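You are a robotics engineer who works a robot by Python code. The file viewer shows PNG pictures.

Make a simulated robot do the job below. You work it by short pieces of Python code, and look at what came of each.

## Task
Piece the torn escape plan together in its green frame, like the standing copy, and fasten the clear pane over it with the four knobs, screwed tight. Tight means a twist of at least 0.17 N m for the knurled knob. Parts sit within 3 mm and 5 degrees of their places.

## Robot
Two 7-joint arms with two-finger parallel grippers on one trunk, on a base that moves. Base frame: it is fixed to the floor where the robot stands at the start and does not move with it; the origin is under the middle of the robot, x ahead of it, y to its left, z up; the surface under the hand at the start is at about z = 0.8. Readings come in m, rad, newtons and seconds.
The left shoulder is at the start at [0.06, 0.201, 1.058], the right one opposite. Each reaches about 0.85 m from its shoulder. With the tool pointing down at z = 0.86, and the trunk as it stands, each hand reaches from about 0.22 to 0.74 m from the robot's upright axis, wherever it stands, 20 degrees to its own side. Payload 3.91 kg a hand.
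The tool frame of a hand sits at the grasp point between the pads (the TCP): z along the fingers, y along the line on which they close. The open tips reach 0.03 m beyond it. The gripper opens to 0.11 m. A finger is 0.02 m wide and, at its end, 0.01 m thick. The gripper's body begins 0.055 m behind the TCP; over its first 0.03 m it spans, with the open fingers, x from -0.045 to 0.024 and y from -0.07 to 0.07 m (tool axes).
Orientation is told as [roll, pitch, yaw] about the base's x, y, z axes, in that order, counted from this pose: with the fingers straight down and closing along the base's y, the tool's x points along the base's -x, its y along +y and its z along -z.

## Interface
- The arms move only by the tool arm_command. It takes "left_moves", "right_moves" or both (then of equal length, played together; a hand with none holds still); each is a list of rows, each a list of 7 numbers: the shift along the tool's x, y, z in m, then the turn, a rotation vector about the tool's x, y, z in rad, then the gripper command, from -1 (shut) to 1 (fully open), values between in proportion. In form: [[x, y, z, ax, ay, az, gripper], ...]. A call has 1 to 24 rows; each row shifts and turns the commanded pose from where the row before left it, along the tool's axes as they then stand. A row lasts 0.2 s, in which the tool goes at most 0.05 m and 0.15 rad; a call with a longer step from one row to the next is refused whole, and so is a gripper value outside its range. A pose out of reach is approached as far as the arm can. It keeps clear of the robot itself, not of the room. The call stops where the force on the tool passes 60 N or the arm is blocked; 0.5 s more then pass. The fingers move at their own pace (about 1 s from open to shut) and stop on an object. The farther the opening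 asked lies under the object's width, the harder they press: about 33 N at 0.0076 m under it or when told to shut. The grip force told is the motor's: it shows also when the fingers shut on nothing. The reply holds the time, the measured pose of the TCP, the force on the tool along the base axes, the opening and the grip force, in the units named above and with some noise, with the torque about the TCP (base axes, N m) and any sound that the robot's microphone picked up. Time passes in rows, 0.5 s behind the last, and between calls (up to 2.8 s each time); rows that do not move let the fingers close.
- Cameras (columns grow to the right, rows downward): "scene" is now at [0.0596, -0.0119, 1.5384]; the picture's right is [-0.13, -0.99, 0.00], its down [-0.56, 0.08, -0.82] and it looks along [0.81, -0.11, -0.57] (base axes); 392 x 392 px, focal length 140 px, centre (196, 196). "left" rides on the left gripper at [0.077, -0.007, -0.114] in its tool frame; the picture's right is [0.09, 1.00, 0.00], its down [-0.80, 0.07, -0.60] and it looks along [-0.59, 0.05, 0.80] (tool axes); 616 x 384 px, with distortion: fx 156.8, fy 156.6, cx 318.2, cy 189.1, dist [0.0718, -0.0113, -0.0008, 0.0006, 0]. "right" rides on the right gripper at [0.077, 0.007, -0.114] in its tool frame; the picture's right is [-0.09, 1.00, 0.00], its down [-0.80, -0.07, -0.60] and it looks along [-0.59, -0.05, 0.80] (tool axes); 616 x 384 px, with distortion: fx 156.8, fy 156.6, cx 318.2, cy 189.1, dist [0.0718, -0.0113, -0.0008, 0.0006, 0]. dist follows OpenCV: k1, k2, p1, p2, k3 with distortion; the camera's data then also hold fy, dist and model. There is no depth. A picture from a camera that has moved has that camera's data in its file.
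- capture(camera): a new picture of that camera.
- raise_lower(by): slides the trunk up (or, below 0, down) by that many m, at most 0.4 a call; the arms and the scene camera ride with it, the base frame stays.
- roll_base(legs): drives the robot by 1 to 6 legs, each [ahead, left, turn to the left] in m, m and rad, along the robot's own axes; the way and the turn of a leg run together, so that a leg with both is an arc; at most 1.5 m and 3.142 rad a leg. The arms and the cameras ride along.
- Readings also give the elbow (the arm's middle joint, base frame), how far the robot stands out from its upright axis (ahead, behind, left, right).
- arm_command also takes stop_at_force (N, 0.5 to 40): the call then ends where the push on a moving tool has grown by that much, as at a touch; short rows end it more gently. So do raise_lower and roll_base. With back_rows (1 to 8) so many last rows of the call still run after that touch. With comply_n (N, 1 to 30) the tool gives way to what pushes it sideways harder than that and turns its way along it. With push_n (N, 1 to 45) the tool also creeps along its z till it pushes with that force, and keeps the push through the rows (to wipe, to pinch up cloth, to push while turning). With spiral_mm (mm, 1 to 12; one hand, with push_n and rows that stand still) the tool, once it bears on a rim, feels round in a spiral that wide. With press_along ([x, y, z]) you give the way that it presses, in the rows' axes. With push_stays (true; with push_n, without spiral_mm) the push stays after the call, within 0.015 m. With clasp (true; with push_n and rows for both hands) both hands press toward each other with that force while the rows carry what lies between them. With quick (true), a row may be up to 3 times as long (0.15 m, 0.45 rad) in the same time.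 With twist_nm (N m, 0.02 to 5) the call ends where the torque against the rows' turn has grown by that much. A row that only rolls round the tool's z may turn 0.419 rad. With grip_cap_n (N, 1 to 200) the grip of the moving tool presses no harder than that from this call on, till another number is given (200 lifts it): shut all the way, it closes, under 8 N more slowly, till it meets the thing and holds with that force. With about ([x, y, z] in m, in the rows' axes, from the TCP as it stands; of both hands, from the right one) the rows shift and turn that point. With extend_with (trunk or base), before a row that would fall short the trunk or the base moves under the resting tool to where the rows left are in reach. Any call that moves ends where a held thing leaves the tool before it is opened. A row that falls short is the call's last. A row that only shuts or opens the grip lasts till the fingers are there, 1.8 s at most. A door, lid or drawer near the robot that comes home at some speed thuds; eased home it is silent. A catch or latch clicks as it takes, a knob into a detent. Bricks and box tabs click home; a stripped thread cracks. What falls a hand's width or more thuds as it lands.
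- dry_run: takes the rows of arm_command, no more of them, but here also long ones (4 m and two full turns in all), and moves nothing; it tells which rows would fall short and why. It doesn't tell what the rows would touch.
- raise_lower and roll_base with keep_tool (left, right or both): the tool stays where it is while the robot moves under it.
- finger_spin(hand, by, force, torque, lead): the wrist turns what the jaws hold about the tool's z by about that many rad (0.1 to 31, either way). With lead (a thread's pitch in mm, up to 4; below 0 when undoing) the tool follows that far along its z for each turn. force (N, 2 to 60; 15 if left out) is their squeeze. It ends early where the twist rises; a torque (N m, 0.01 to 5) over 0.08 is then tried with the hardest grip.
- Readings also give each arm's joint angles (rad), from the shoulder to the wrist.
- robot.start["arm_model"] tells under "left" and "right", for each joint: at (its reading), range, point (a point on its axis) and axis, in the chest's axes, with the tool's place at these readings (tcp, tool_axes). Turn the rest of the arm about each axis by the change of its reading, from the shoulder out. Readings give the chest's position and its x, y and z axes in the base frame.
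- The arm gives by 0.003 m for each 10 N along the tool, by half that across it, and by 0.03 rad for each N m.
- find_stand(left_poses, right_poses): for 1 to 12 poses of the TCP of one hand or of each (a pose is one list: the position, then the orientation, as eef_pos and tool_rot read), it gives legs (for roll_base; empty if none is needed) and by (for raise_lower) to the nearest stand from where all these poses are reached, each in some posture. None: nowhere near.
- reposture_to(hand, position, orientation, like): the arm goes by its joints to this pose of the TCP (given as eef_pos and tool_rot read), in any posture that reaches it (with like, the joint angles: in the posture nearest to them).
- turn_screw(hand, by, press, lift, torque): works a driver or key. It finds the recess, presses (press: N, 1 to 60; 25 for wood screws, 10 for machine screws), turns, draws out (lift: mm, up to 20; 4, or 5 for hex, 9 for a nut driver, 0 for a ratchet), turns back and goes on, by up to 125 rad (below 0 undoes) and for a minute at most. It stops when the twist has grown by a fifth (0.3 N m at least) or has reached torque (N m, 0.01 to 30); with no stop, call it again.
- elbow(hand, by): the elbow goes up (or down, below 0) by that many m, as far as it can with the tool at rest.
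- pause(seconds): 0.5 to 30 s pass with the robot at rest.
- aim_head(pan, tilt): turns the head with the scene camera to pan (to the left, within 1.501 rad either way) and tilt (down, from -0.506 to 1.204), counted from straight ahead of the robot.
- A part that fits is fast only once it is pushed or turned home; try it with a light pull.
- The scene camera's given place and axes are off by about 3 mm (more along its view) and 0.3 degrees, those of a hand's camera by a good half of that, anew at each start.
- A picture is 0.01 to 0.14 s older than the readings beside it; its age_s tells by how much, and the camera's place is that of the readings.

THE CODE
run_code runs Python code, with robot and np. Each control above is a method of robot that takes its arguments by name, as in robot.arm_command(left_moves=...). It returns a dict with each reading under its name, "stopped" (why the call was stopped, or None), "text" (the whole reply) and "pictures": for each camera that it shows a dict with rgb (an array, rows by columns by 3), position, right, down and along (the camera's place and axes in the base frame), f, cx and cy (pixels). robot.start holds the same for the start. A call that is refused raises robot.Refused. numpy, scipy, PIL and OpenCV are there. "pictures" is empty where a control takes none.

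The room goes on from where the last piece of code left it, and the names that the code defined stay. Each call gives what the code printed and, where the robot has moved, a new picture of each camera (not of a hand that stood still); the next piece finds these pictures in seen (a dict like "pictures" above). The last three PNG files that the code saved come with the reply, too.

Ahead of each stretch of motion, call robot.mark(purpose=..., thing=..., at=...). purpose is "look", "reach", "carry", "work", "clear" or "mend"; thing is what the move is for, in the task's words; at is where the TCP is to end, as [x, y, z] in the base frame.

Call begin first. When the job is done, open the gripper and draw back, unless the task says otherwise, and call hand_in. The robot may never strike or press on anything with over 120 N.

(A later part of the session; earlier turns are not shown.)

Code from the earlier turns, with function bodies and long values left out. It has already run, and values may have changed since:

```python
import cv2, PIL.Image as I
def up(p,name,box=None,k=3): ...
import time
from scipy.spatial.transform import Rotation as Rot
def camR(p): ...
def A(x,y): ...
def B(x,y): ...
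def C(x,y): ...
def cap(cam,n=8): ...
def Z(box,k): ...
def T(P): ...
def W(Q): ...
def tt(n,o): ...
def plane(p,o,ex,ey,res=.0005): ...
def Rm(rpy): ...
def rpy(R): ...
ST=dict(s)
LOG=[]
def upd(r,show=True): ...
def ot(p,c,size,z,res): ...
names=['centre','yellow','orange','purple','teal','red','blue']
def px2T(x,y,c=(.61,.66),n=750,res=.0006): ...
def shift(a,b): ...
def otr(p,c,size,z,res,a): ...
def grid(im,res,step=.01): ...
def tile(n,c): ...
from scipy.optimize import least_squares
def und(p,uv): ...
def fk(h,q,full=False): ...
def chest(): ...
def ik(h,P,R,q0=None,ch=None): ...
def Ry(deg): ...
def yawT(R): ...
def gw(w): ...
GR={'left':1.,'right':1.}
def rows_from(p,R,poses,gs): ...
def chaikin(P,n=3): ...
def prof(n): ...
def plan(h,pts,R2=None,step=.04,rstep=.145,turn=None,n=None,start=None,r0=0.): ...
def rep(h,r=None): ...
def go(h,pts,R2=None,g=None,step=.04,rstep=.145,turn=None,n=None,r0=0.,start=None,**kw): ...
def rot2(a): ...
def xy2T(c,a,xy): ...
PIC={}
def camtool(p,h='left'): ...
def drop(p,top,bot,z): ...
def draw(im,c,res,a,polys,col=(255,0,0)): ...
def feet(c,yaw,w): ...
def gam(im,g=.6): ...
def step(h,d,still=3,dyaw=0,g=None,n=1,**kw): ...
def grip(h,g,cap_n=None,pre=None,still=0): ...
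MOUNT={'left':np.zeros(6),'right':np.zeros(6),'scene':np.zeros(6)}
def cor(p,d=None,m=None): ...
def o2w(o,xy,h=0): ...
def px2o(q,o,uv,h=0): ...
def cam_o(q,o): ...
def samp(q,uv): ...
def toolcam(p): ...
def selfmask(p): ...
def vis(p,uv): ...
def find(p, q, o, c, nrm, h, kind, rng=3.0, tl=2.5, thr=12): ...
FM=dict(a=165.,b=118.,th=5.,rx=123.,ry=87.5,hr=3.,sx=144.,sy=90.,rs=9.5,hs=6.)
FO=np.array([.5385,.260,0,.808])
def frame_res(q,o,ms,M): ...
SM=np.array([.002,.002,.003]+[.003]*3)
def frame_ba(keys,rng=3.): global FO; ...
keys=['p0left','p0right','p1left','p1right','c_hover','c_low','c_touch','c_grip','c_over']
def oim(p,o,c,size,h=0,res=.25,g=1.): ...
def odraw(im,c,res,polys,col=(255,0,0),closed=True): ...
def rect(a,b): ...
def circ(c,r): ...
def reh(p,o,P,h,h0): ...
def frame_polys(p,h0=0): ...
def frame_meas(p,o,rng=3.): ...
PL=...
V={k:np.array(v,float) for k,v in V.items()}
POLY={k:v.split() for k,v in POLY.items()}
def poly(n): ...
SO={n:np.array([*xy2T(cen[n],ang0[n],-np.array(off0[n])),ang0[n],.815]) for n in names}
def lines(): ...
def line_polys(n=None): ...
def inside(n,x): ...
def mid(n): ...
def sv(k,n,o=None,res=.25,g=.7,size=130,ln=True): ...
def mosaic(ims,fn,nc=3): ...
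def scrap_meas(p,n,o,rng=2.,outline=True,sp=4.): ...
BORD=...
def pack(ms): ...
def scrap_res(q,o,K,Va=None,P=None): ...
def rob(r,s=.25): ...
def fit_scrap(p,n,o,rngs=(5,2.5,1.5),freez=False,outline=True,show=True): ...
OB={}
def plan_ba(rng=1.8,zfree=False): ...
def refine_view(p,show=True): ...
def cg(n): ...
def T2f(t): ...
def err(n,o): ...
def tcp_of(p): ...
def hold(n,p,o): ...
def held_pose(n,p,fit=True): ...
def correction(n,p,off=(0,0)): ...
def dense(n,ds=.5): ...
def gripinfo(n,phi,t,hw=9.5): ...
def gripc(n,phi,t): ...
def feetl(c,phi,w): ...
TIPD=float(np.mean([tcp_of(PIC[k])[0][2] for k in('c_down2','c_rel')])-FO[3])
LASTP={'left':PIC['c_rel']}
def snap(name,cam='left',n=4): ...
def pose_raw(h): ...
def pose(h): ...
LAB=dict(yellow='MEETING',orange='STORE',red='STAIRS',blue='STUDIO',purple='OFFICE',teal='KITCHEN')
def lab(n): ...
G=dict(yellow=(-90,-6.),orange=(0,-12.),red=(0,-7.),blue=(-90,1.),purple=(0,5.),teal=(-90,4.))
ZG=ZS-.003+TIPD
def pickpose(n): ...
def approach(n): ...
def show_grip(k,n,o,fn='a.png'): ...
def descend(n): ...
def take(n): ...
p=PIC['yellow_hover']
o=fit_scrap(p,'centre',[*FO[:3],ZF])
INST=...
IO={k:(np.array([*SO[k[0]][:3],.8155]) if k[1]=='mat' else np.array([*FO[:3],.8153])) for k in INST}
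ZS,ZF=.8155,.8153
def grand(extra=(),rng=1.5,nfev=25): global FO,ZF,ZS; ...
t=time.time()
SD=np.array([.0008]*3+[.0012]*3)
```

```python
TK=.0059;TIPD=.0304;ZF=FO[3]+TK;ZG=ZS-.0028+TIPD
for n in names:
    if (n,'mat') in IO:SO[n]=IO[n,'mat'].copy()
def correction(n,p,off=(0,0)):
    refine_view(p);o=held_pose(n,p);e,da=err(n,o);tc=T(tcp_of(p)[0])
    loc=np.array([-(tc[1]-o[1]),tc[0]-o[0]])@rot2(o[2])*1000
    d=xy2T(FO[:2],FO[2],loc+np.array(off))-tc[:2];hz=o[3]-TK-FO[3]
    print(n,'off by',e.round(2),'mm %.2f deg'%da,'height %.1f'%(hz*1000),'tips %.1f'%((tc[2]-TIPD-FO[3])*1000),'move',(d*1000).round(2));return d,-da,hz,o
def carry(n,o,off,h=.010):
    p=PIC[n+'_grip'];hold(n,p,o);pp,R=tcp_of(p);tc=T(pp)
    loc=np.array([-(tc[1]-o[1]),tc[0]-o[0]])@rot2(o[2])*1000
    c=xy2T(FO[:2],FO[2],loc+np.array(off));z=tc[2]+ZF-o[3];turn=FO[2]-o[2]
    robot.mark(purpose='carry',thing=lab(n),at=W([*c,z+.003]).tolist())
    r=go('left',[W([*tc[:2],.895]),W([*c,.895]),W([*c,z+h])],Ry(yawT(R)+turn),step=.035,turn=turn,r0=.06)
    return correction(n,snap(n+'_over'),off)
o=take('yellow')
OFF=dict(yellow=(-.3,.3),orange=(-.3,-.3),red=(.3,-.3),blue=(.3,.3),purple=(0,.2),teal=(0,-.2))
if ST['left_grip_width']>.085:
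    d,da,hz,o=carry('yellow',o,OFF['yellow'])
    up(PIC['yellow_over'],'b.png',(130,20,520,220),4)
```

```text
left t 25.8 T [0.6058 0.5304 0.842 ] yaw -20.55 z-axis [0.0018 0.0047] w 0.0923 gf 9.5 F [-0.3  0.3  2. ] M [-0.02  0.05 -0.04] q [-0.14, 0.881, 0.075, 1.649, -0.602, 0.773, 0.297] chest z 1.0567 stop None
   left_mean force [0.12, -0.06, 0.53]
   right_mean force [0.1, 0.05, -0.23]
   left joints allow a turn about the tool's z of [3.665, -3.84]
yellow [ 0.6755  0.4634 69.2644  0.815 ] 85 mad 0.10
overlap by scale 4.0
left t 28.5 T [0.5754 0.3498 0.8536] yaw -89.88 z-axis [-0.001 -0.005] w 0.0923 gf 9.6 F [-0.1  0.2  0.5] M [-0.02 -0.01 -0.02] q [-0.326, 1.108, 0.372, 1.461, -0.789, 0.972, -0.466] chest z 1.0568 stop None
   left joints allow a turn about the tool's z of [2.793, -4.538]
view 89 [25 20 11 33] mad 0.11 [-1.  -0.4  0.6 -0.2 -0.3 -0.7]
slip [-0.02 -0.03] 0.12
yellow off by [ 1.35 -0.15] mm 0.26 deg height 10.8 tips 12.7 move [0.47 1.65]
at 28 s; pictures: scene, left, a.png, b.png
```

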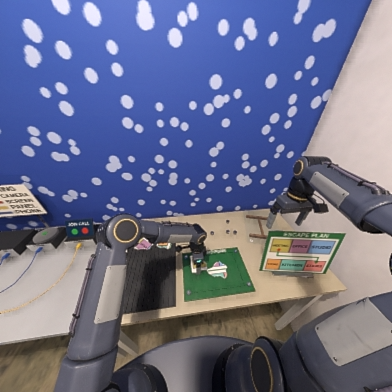

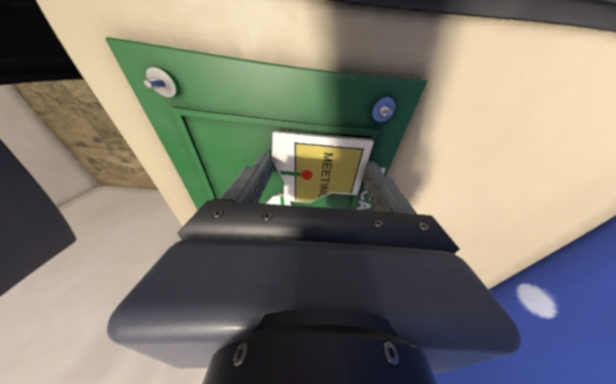

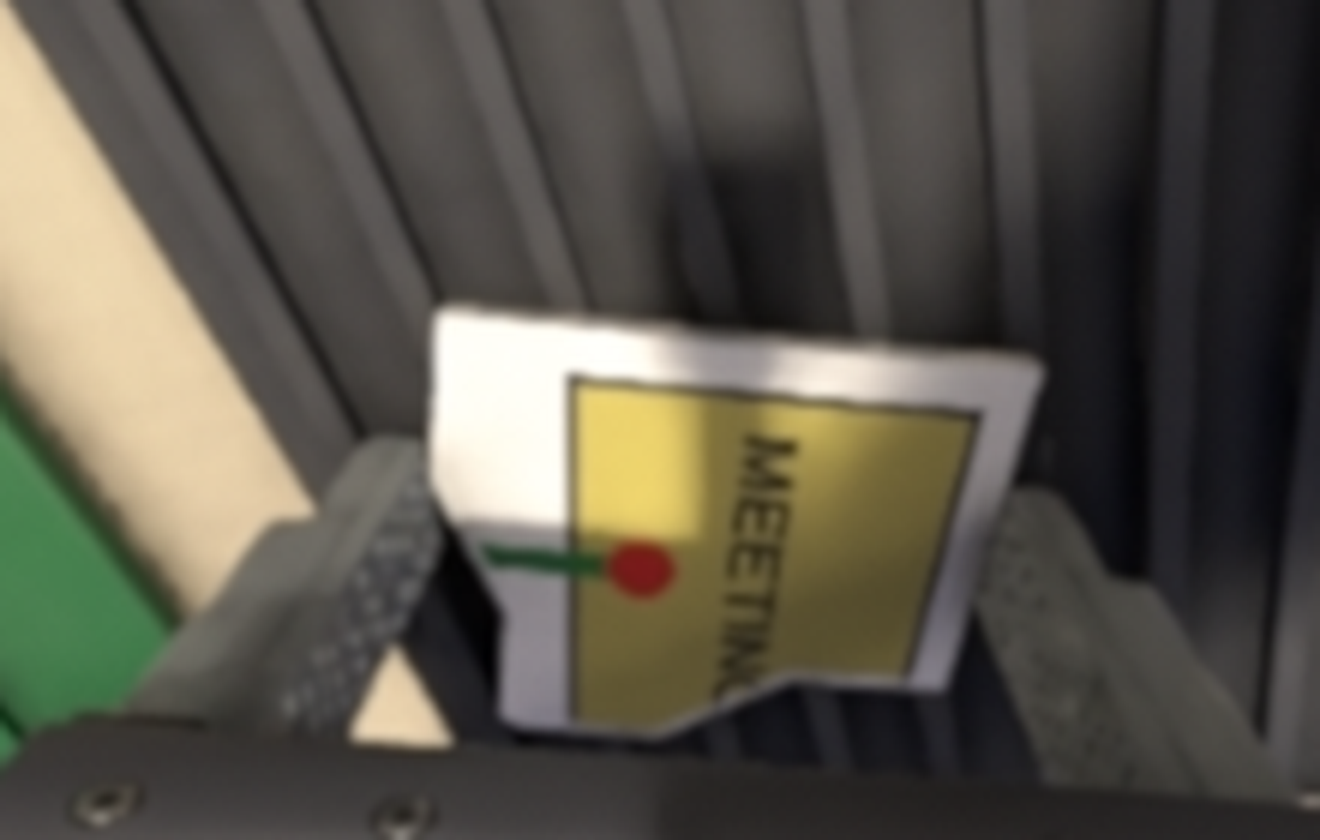

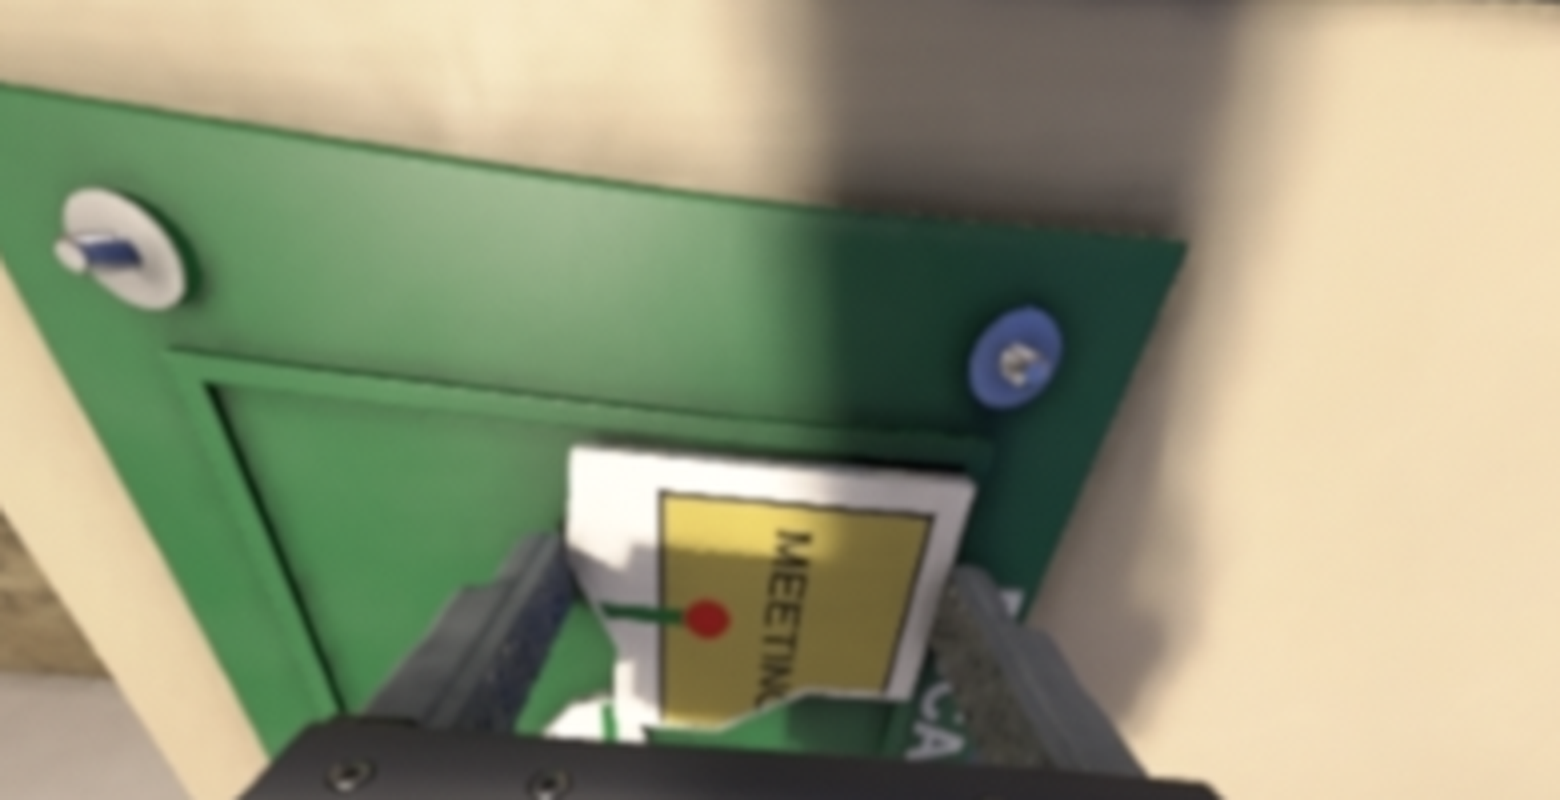

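```python
def view_place(k,n,o,fn='a.png',size=(170,150),res=.15):
    p=PIC[k];c=np.round(mid(n)/10)*10;h=TK*1000;im=oim(p,FO,c,size,h,res,.7)
    odraw(im,c,res,[reh(p,FO,rect(FM['rx'],FM['ry']),FM['hr'],h)],(255,255,0))
    odraw(im,c,res,[reh(p,FO,T2f(xy2T(o[:2],o[2],poly(n))),(o[3]-FO[3])*1000,h)])
    I.fromarray(im).save(fn)
n='yellow';OFF[n]=(-.1,.1);d,da,hz,o=correction(n,PIC[n+'_over'],OFF[n])
r=step('left',[*d,-(hz-.0068)],still=0,dyaw=da,n=2)
d,da,hz,o=correction(n,snap(n+'_near'),OFF[n]);view_place(n+'_near',n,o)
```

```text
view 89 [25 20 11 33] mad 0.11 [-1.  -0.4  0.6 -0.2 -0.3 -0.7]
slip [-0.02 -0.03] 0.12
yellow off by [ 1.35 -0.15] mm 0.26 deg height 10.8 tips 12.7 move [0.27 1.45]
left t 29.3 T [0.576 0.351 0.848] yaw -90.45 z-axis [-0.003 -0.005] w 0.0923 gf 9.7 F [-0.9  0.  -0.8] M [-0.01 -0.05 -0.01] q [-0.323, 1.114, 0.368, 1.463, -0.794, 0.963, -0.473] chest z 1.0568 stop None
   left joints allow a turn about the tool's z of [2.618, -4.538]
view 88 [24 20 11 33] mad 0.16 [ 0.5  0.1  0.1 -0.2  0.7 -1.3]
slip [ 0.   -0.03] 0.14
yellow off by [-0.38 -0.16] mm -0.20 deg height 6.3 tips 8.1 move [ 0.24 -0.28]
at 29 s; pictures: scene, left, a.png
```

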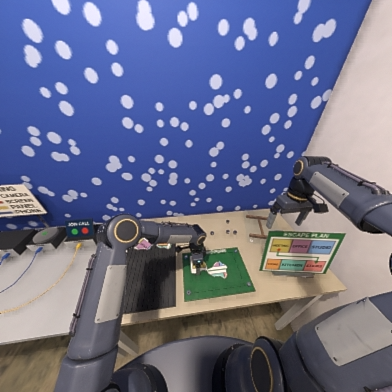

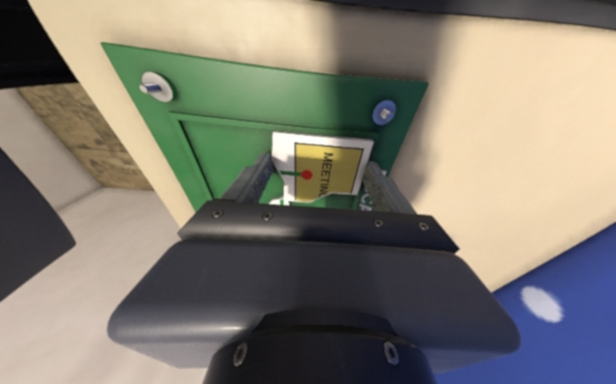

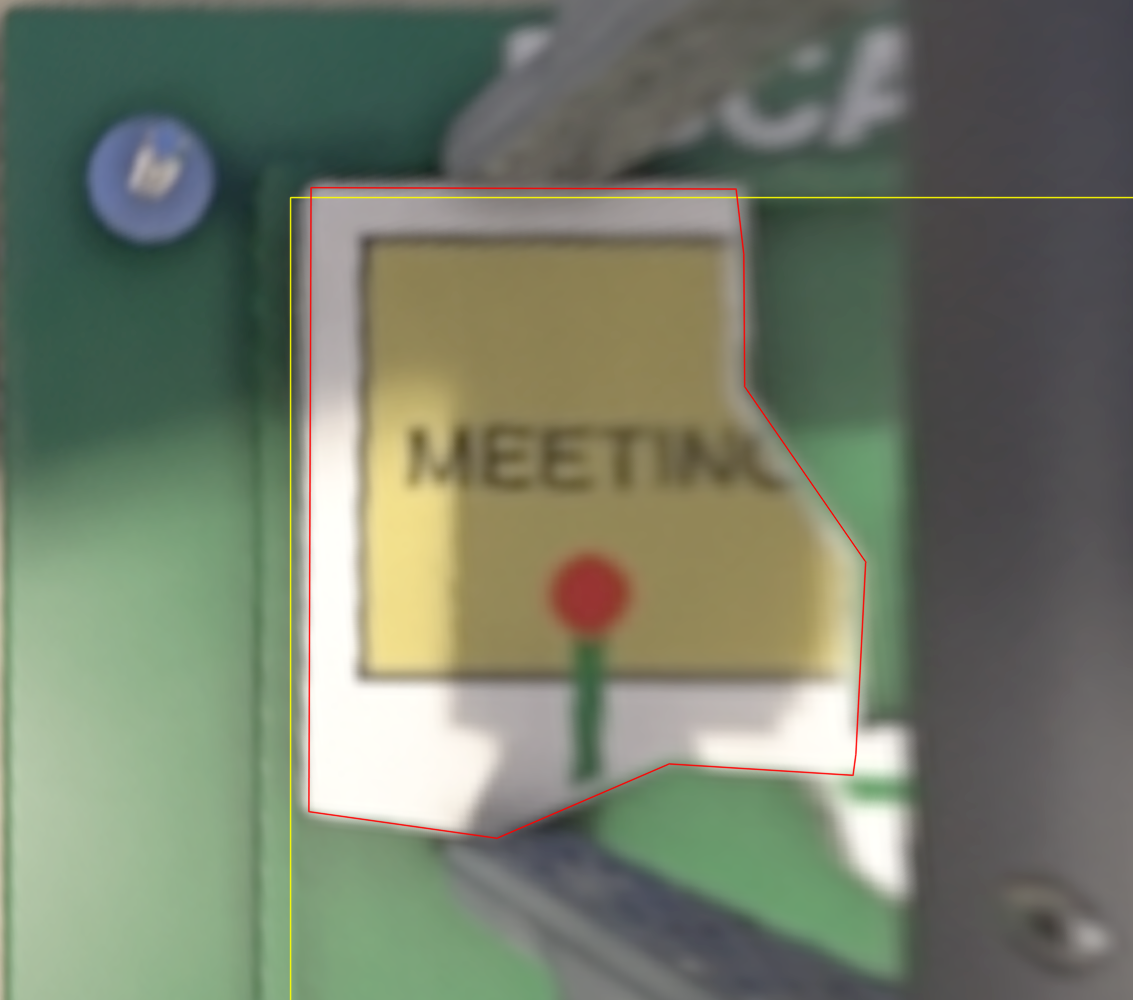

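```python
def tips(p): return tcp_of(p)[0][2]-TIPD-FO[3]
PLACED={'centre':IO['centre','frame'].copy()}
def release(n,extra=.008):
    robot.mark(purpose='clear',thing=lab(n),at=(pose('left')[0]+[0,0,.05]).tolist())
    r=grip('left',gw(ST['left_grip_width']+extra))
    p=snap(n+'_rel');refine_view(p)
    o=fit_scrap(p,n,[*FO[:3],ZF],(3,1.5));PLACED[n]=o;print(err(n,o))
    o2=fit_scrap(p,n,o,(1.5,),freez=True);print('free z: %.1f'%((o2[3]-ZF)*1000),err(n,o2))
    view_place(n+'_rel',n,o)
r=step('left',[*(d*.7),.0053-tips(PIC[n+'_near'])],still=2,dyaw=da*.7)
d,da,hz,o=correction(n,snap(n+'_in'),OFF[n])
if np.abs(d).max()<.0007 and r['left_mean force'][2]<2.5: release(n)
```

```text
left t 30.0 T [0.5751 0.3494 0.847 ] yaw -90.39 z-axis [-0.003 -0.005] w 0.0923 gf 10.0 F [-0.8 -0.2  0.6] M [ 0.02  0.05 -0.01] q [-0.323, 1.117, 0.367, 1.463, -0.796, 0.962, -0.471] chest z 1.0568 stop None
   left_mean force [-0.38, -0.09, 0.3]
   right_mean force [-0.11, 0.19, 0.36]
   left joints allow a turn about the tool's z of [2.618, -4.538]
view 88 [24 20 11 33] mad 0.20 [-0.2 -1.3  1.   0.2 -0.2 -0.5]
slip [ 0.02 -0.05] 0.12
yellow off by [-0.16 -0.43] mm -0.14 deg height 5.0 tips 6.9 move [ 0.52 -0.06]
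left t 30.8 T [0.5757 0.3502 0.8459] yaw -89.76 z-axis [-0.004 -0.004] w 0.1003 gf 0.0 F [-0.2 -0.5 -0.2] M [0.   0.   0.04] q [-0.325, 1.121, 0.365, 1.459, -0.792, 0.962, -0.464] chest z 1.0568 stop None
   left_mean force [0.14, -0.02, 0.33]
   right_mean force [0.15, 0.3, 0.12]
   left joints allow a turn about the tool's z of [2.618, -4.538]
view 87 [24 20 10 33] mad 0.19 [ 0.2  0.4 -0.6 -0.5  0.  -1.1]
yellow [0.5386 0.2591 0.7494 0.8153] 94 mad 0.17
(array([ 1.0176, -0.5088]), np.float64(1.0436294148342142))
yellow [0.5387 0.2594 0.7654 0.8159] 93 mad 0.18
free z: 0.5 (array([ 0.7809, -0.4543]), np.float64(1.059605018959303))
at 31 s; pictures: scene, left, a.png
```

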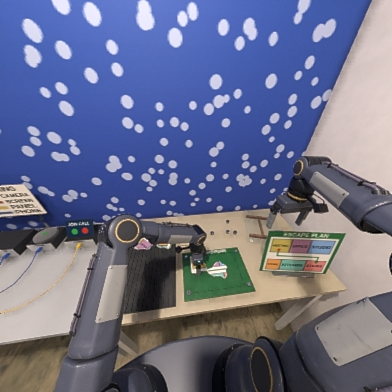

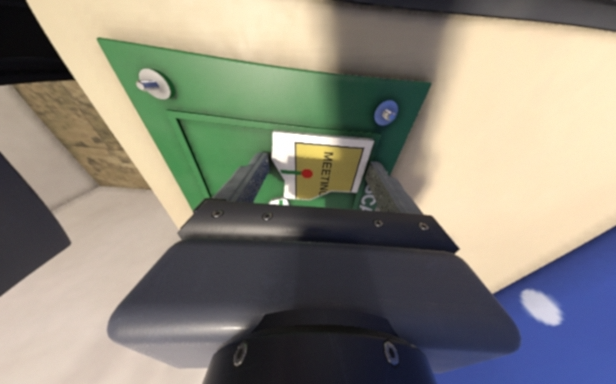

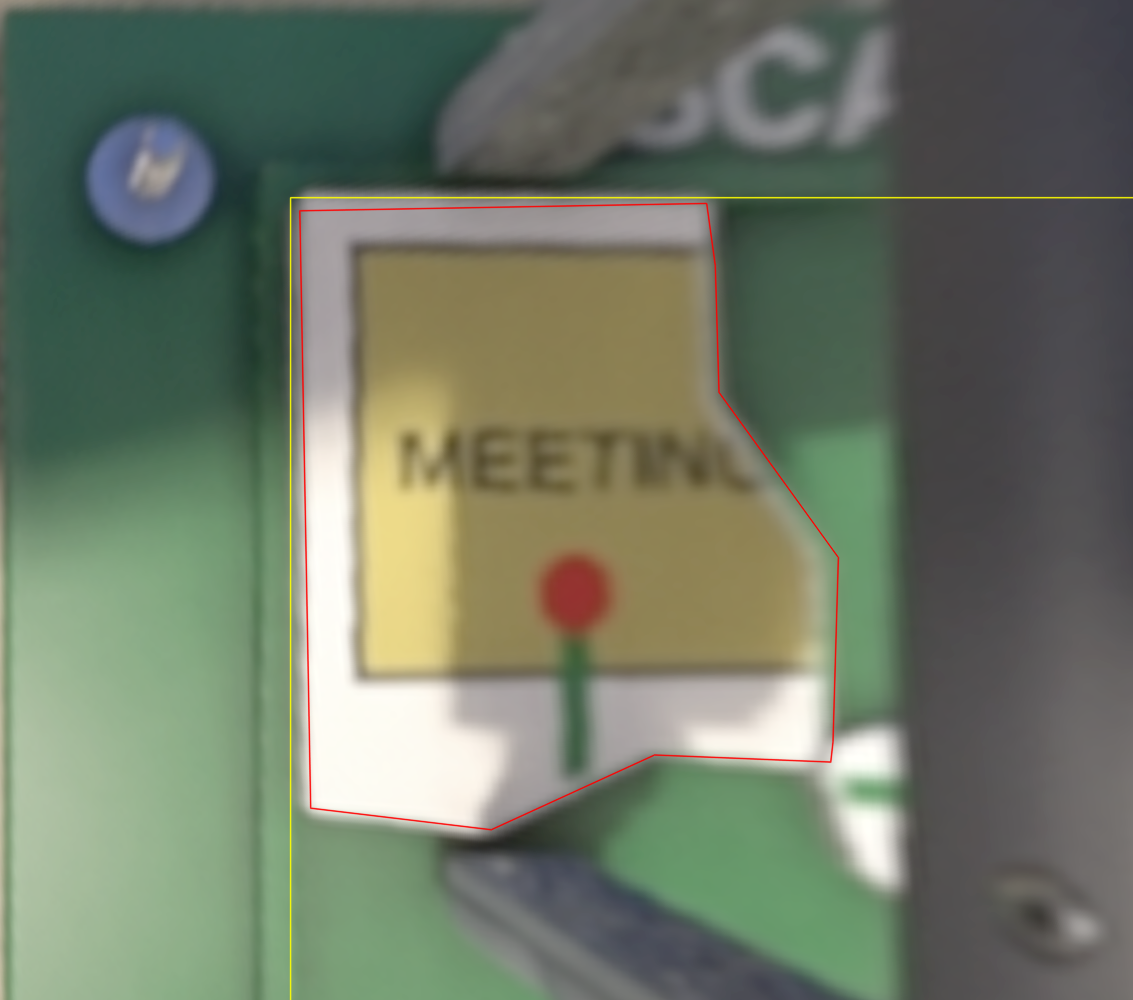

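```python
def fit6(ps,n,o,show=True):
    # plane z = o[3]+h+a*x+b*y about the scrap's middle
    ps=ps if isinstance(ps,list) else [ps];o=np.array(o,float);c=cg(n);qs=[cor(p) for p in ps];x=np.zeros(6)
    def tilted(q,x):
        oo=o+np.r_[x[:2]*.001,x[2],x[3]*.001];C=o2w(oo,c);ex=o2w(oo,c+[1000,0])-C;ey=o2w(oo,c+[0,1000])-C
        Rt=Rot.from_rotvec(ex*x[5]/50-ey*x[4]/50).as_matrix();q2=dict(q);q2['position']=C+Rt.T@(q['position']-C)
        q2['right'],q2['down'],q2['along']=camR(q)@Rt;q2['d']=-MOUNT[q['cam']];return q2,oo
    for rng in(3,2,1.5):
        Ks=[pack(scrap_meas(tilted(q,x)[0],n,tilted(q,x)[1],rng,sp=3)) for q in qs]
        f=lambda x:np.concatenate([rob(scrap_res(*tilted(q,x),K),.5) for q,K in zip(qs,Ks)])
        r=least_squares(f,x);x=r.x
    oo=tilted(qs[0],x)[1];hs=x[3]+(poly(n)-c)@x[4:]/50
    if show:print(n,'err',err(n,oo)[0].round(2),'%.2f deg'%err(n,oo)[1],'h,a,b',x[3:].round(2),'mad %.2f'%(np.median(np.abs(r.fun))*.5),dict(zip(POLY[n],hs.round(1).tolist())))
    return oo,x
for k in('yellow_over','yellow_in'): fit6(PIC[k],'yellow',held_pose('yellow',PIC[k],False))
fit6(PIC['yellow_rel'],'yellow',PLACED['yellow'])
for k in('yellow_hover','yellow_low','yellow_grip'):fit6(PIC[k],'yellow',SO['yellow'])
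pr=snap('r_y','right',6);up(pr,'b.png',(330,25,520,170),7)
up(PIC['yellow_rel'],'a.png',(250,110,400,215),10)
```

```text
yellow err [ 1.48 -0.32] 0.57 deg h,a,b [-0.37  0.23  1.16] mad 0.10 {'TL': 0.5, 'l1': -1.5, 'y5': -1.5, 'y4': -1.1, 'c5': -1.0, 'c4': -1.0, 'y3': -0.3, 'y2': 0.2, 'y1': 0.6, 't1': 0.8}
yellow err [-0.05 -0.59] 0.11 deg h,a,b [-0.39  0.    1.06] mad 0.06 {'TL': 0.6, 'l1': -1.3, 'y5': -1.4, 'y4': -1.2, 'c5': -1.2, 'c4': -1.1, 'y3': -0.5, 'y2': -0.0, 'y1': 0.4, 't1': 0.6}
yellow err [-0.11 -0.28] 0.48 deg h,a,b [ 2.12 -2.57  0.1 ] mad 0.05 {'TL': 4.0, 'l1': 3.8, 'y5': 2.4, 'y4': 1.2, 'c5': -0.2, 'c4': -0.2, 'y3': -0.2, 'y2': 0.8, 'y1': 0.8, 't1': 0.9}
yellow err [-182.38   32.16] 69.96 deg h,a,b [0.02 0.12 0.04] mad 0.06 {'TL': -0.0, 'l1': -0.1, 'y5': -0.0, 'y4': 0.0, 'c5': 0.1, 'c4': 0.1, 'y3': 0.1, 'y2': 0.1, 'y1': 0.1, 't1': 0.1}
yellow err [-182.42   32.03] 69.92 deg h,a,b [ 0.13 -0.07  0.04] mad 0.05 {'TL': 0.2, 'l1': 0.2, 'y5': 0.1, 'y4': 0.1, 'c5': 0.0, 'c4': 0.0, 'y3': 0.1, 'y2': 0.1, 'y1': 0.1, 't1': 0.1}
yellow err [-183.39   32.23] 69.77 deg h,a,b [-0.86 -0.15  1.25] mad 0.05 {'TL': 0.4, 'l1': -1.8, 'y5': -2.0, 'y4': -1.8, 'c5': -1.9, 'c4': -1.9, 'y3': -1.2, 'y2': -0.5, 'y1': -0.0, 't1': 0.2}
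at 31 s; pictures: b.png, a.png
```

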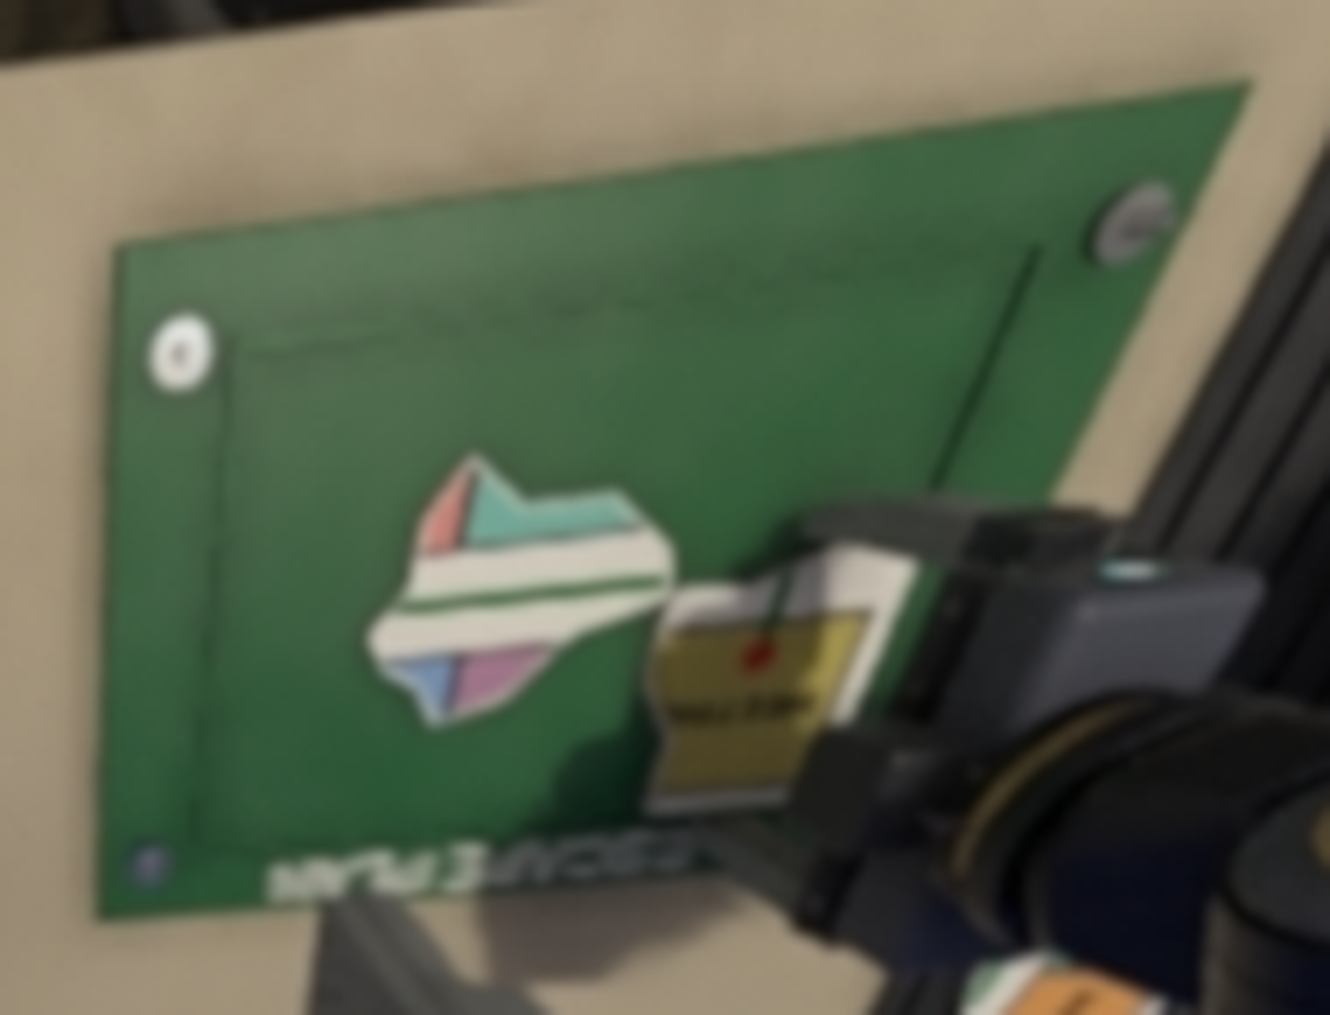

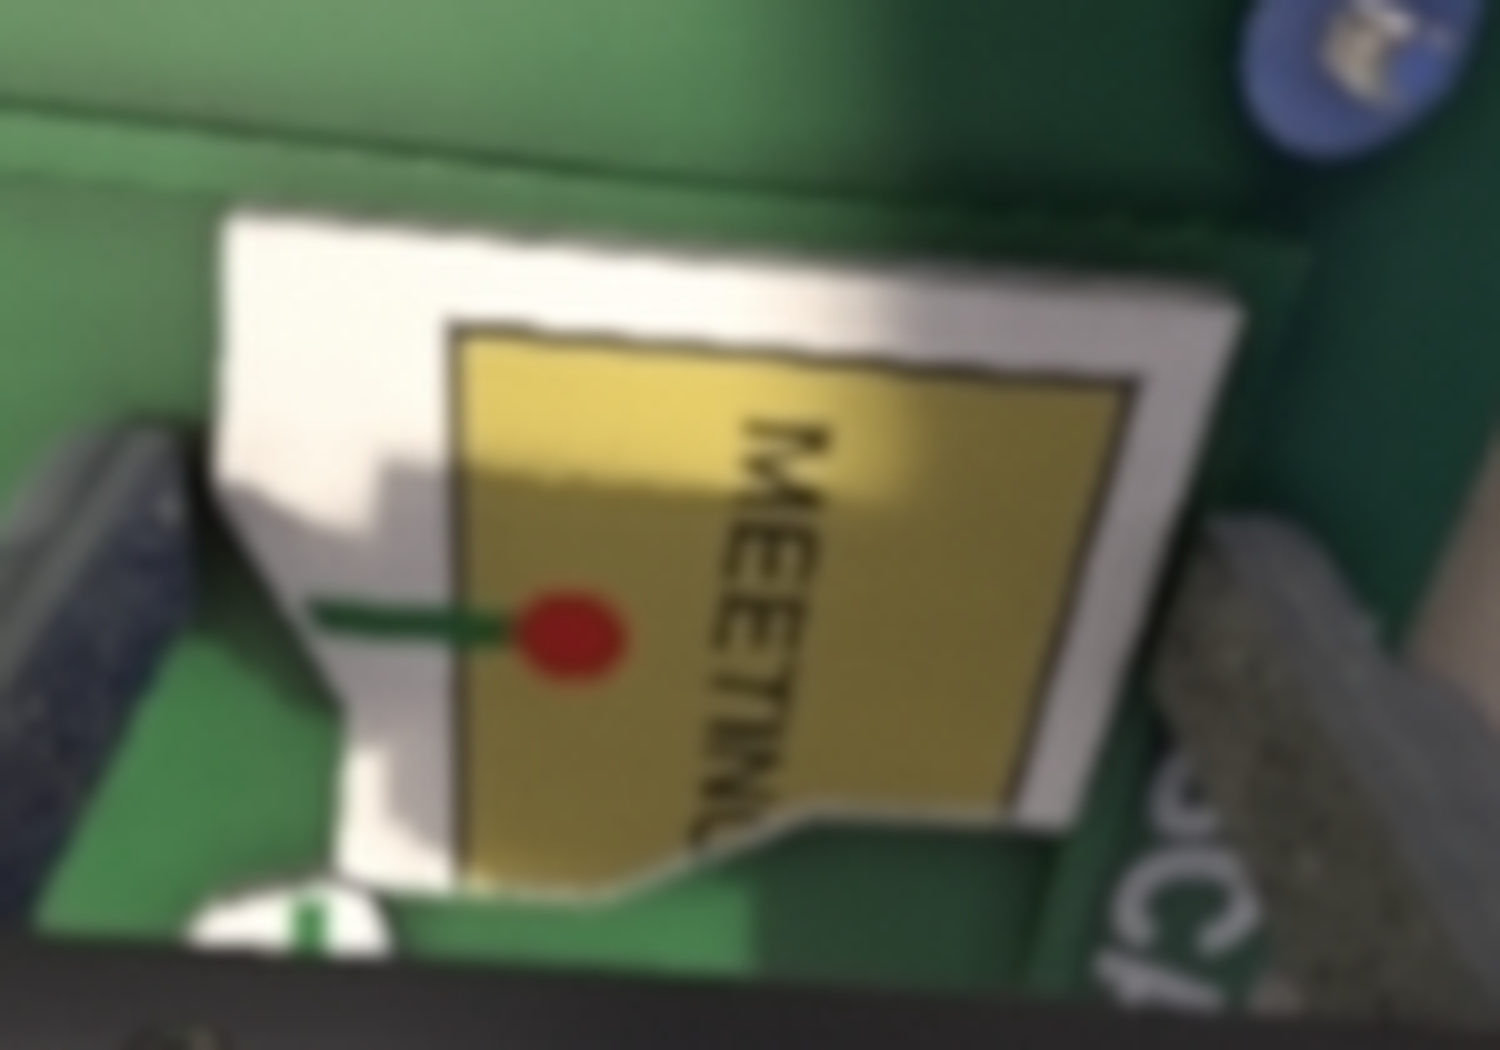

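```python
robot.mark(purpose='mend',thing=lab('yellow'),at=(pose('left')[0]+W([0,-.0007,-.001])).tolist())
print('tips',tips(PIC['yellow_rel']))
r=grip('left',-1,8,pre=[0,0,-.0012])
p=snap('yellow_re');refine_view(p);o,x=fit6(p,'yellow',PLACED['yellow']);print('tips',tips(p))
```

```text
tips 0.005839589296151582
left t 32.1 T [0.5752 0.3503 0.8447] yaw -89.76 z-axis [ 0.003 -0.001] w 0.092 gf 8.8 F [ 1.1  0.8 -0.3] M [ 0.01 -0.02 -0.02] q [-0.33, 1.121, 0.36, 1.464, -0.799, 0.955, -0.456] chest z 1.0568 stop None
   left joints allow a turn about the tool's z of [2.618, -4.538]
view 89 [24 20 12 33] mad 0.15 [ 0.8 -0.2  0.9 -0.2  0.9 -1.5]
yellow err [ 0.33 -0.69] 0.51 deg h,a,b [ 2.6  -2.77 -0.17] mad 0.06 {'TL': 4.4, 'l1': 4.7, 'y5': 3.2, 'y4': 1.8, 'c5': 0.3, 'c4': 0.3, 'y3': 0.1, 'y2': 1.0, 'y1': 1.0, 't1': 1.0}
tips 0.004606894875800016
at 32 s; pictures: scene, left
```

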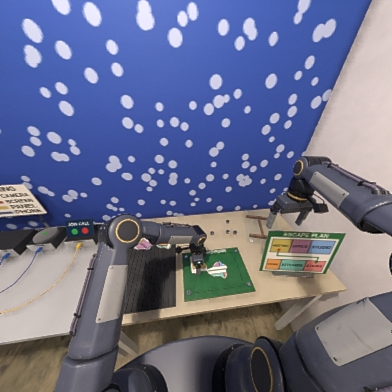

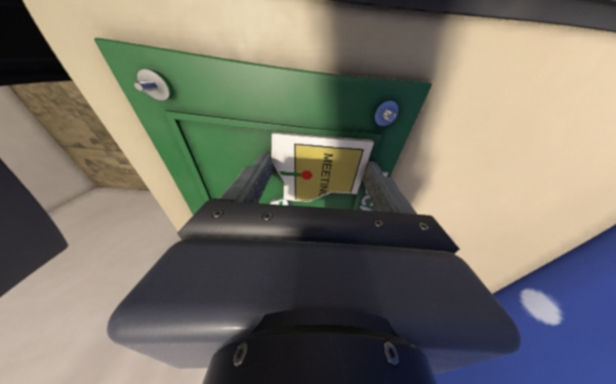

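```python
r=step('left',[.0004,-.0003,0],still=1,dyaw=-.45)
p=snap('yellow_re2');refine_view(p);o,x=fit6(p,'yellow',o*[1,1,1,0]+[0,0,0,ZF]);print('tips',tips(p))
def release(n,extra=.008):
    robot.mark(purpose='clear',thing=lab(n),at=(pose('left')[0]+[0,0,.05]).tolist())
    r=grip('left',gw(ST['left_grip_width']+extra))
    p=snap(n+'_rel');refine_view(p)
    o,x=fit6(p,n,[*FO[:3],ZF]);PLACED[n]=o
    o=fit_scrap(p,n,[*o[:3],ZF],(1.5,));print('flat',err(n,o))
    view_place(n+'_rel',n,o)
if err('yellow',o)[0][0]>.2: release('yellow')
```

```text
left t 32.6 T [0.5765 0.3492 0.8443] yaw -90.45 z-axis [0. 0.] w 0.092 gf 9.0 F [-1.2 -0.   0.9] M [-0.05  0.03 -0.01] q [-0.326, 1.124, 0.361, 1.459, -0.799, 0.958, -0.468] chest z 1.0568 stop None
   left joints allow a turn about the tool's z of [2.618, -4.712]
view 87 [23 20 11 33] mad 0.15 [-0.1  0.1 -0.3 -0.3  0.  -1.5]
yellow err [0.44 0.17] -0.02 deg h,a,b [ 2.18 -2.75 -0.22] mad 0.06 {'TL': 3.9, 'l1': 4.3, 'y5': 2.8, 'y4': 1.4, 'c5': -0.0, 'c4': -0.0, 'y3': -0.2, 'y2': 0.6, 'y1': 0.5, 't1': 0.6}
tips 0.004179493443254079
left t 33.2 T [0.5765 0.3495 0.8445] yaw -90.45 z-axis [-0.001  0.   ] w 0.1001 gf 0.1 F [-0.2  0.  -0.4] M [0.01 0.04 0.  ] q [-0.326, 1.122, 0.361, 1.457, -0.799, 0.96, -0.469] chest z 1.0568 stop None
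   left_mean force [0.05, 0.13, 0.1]
   right_mean force [-0.02, 0.53, 0.1]
   left joints allow a turn about the tool's z of [2.618, -4.712]
view 90 [23 20 14 33] mad 0.19 [-0.1  0.1 -0.4 -0.3  0.1 -1.4]
yellow err [1.11 0.03] -0.07 deg h,a,b [-0.28 -0.16  0.23] mad 0.07 {'TL': 0.0, 'l1': -0.4, 'y5': -0.5, 'y4': -0.5, 'c5': -0.6, 'c4': -0.6, 'y3': -0.5, 'y2': -0.3, 'y1': -0.2, 't1': -0.1}
yellow [ 0.5374  0.2599 -0.4053  0.8153] 95 mad 0.06
flat (array([1.0205, 0.061 ]), np.float64(-0.11112988488289943))
at 33 s; pictures: scene, left, a.png
```

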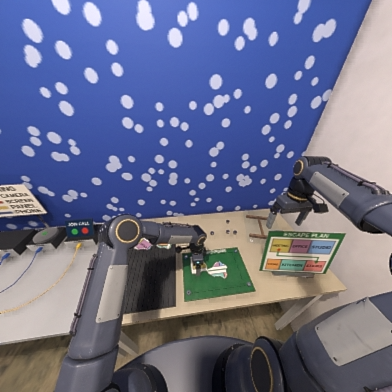

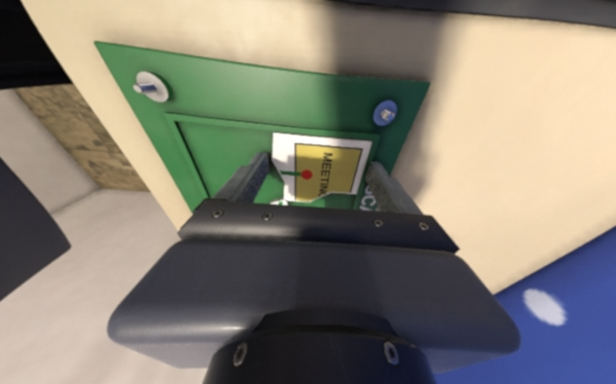

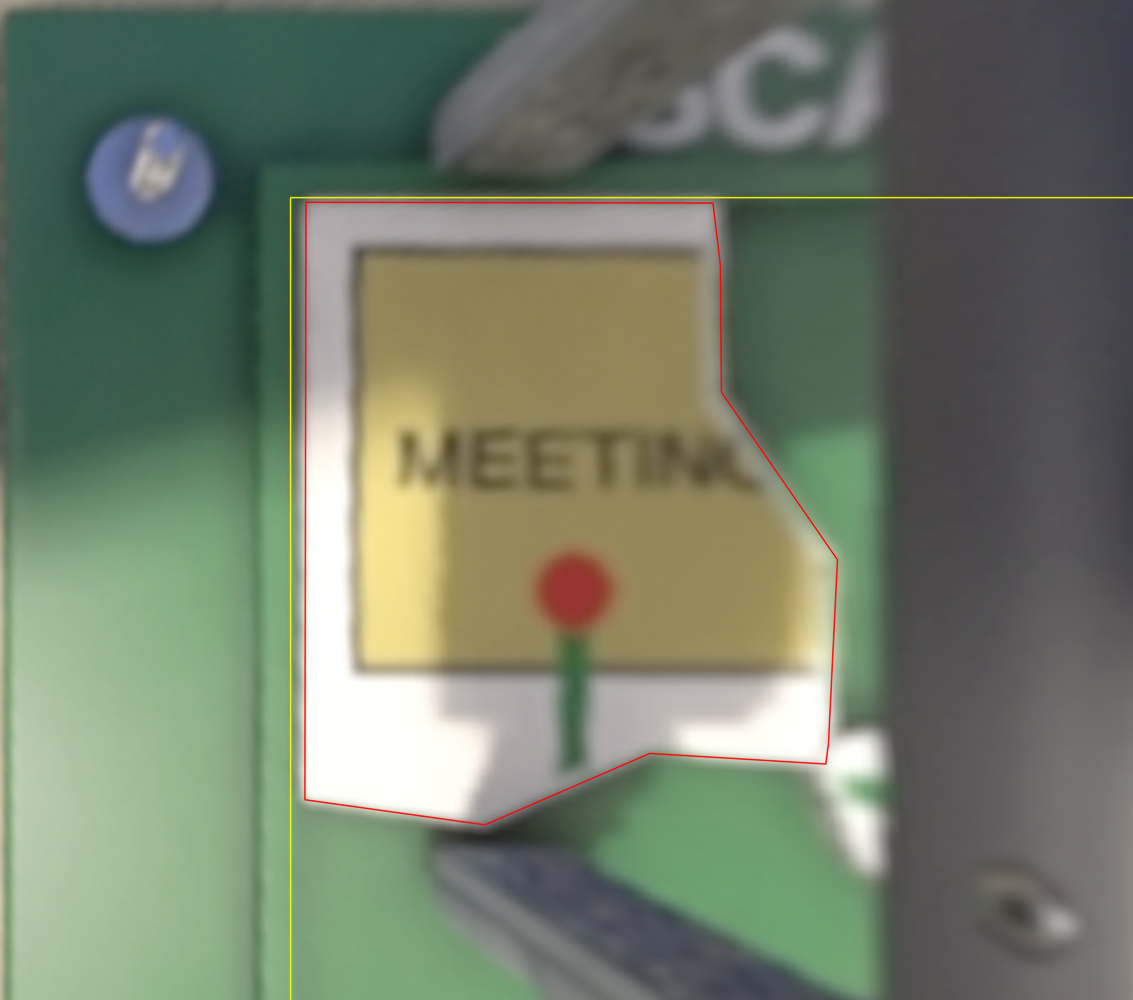

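```python
approach('orange')
```

```text
pick [0.7424 0.5396] -100.05729743723423 0.07806405513259326
left t 35.6 T [0.7446 0.5414 0.8598] yaw -100.19 z-axis [ 0.0013 -0.0043] w 0.0919 gf 0.0 F [-0.5  0.6  0.8] M [ 0.02  0.05 -0.01] q [0.045, 1.18, 0.417, 0.96, -0.787, 1.213, -1.267] chest z 1.0584 stop None
   left joints allow a turn about the tool's z of [1.745, -4.887]
orange [   0.6548    0.5016 -100.452     0.8156] 122 mad 0.17
orange [   0.6552    0.5004 -100.331     0.8135] 122 mad 0.14
at 36 s; pictures: scene, left, a.png
```

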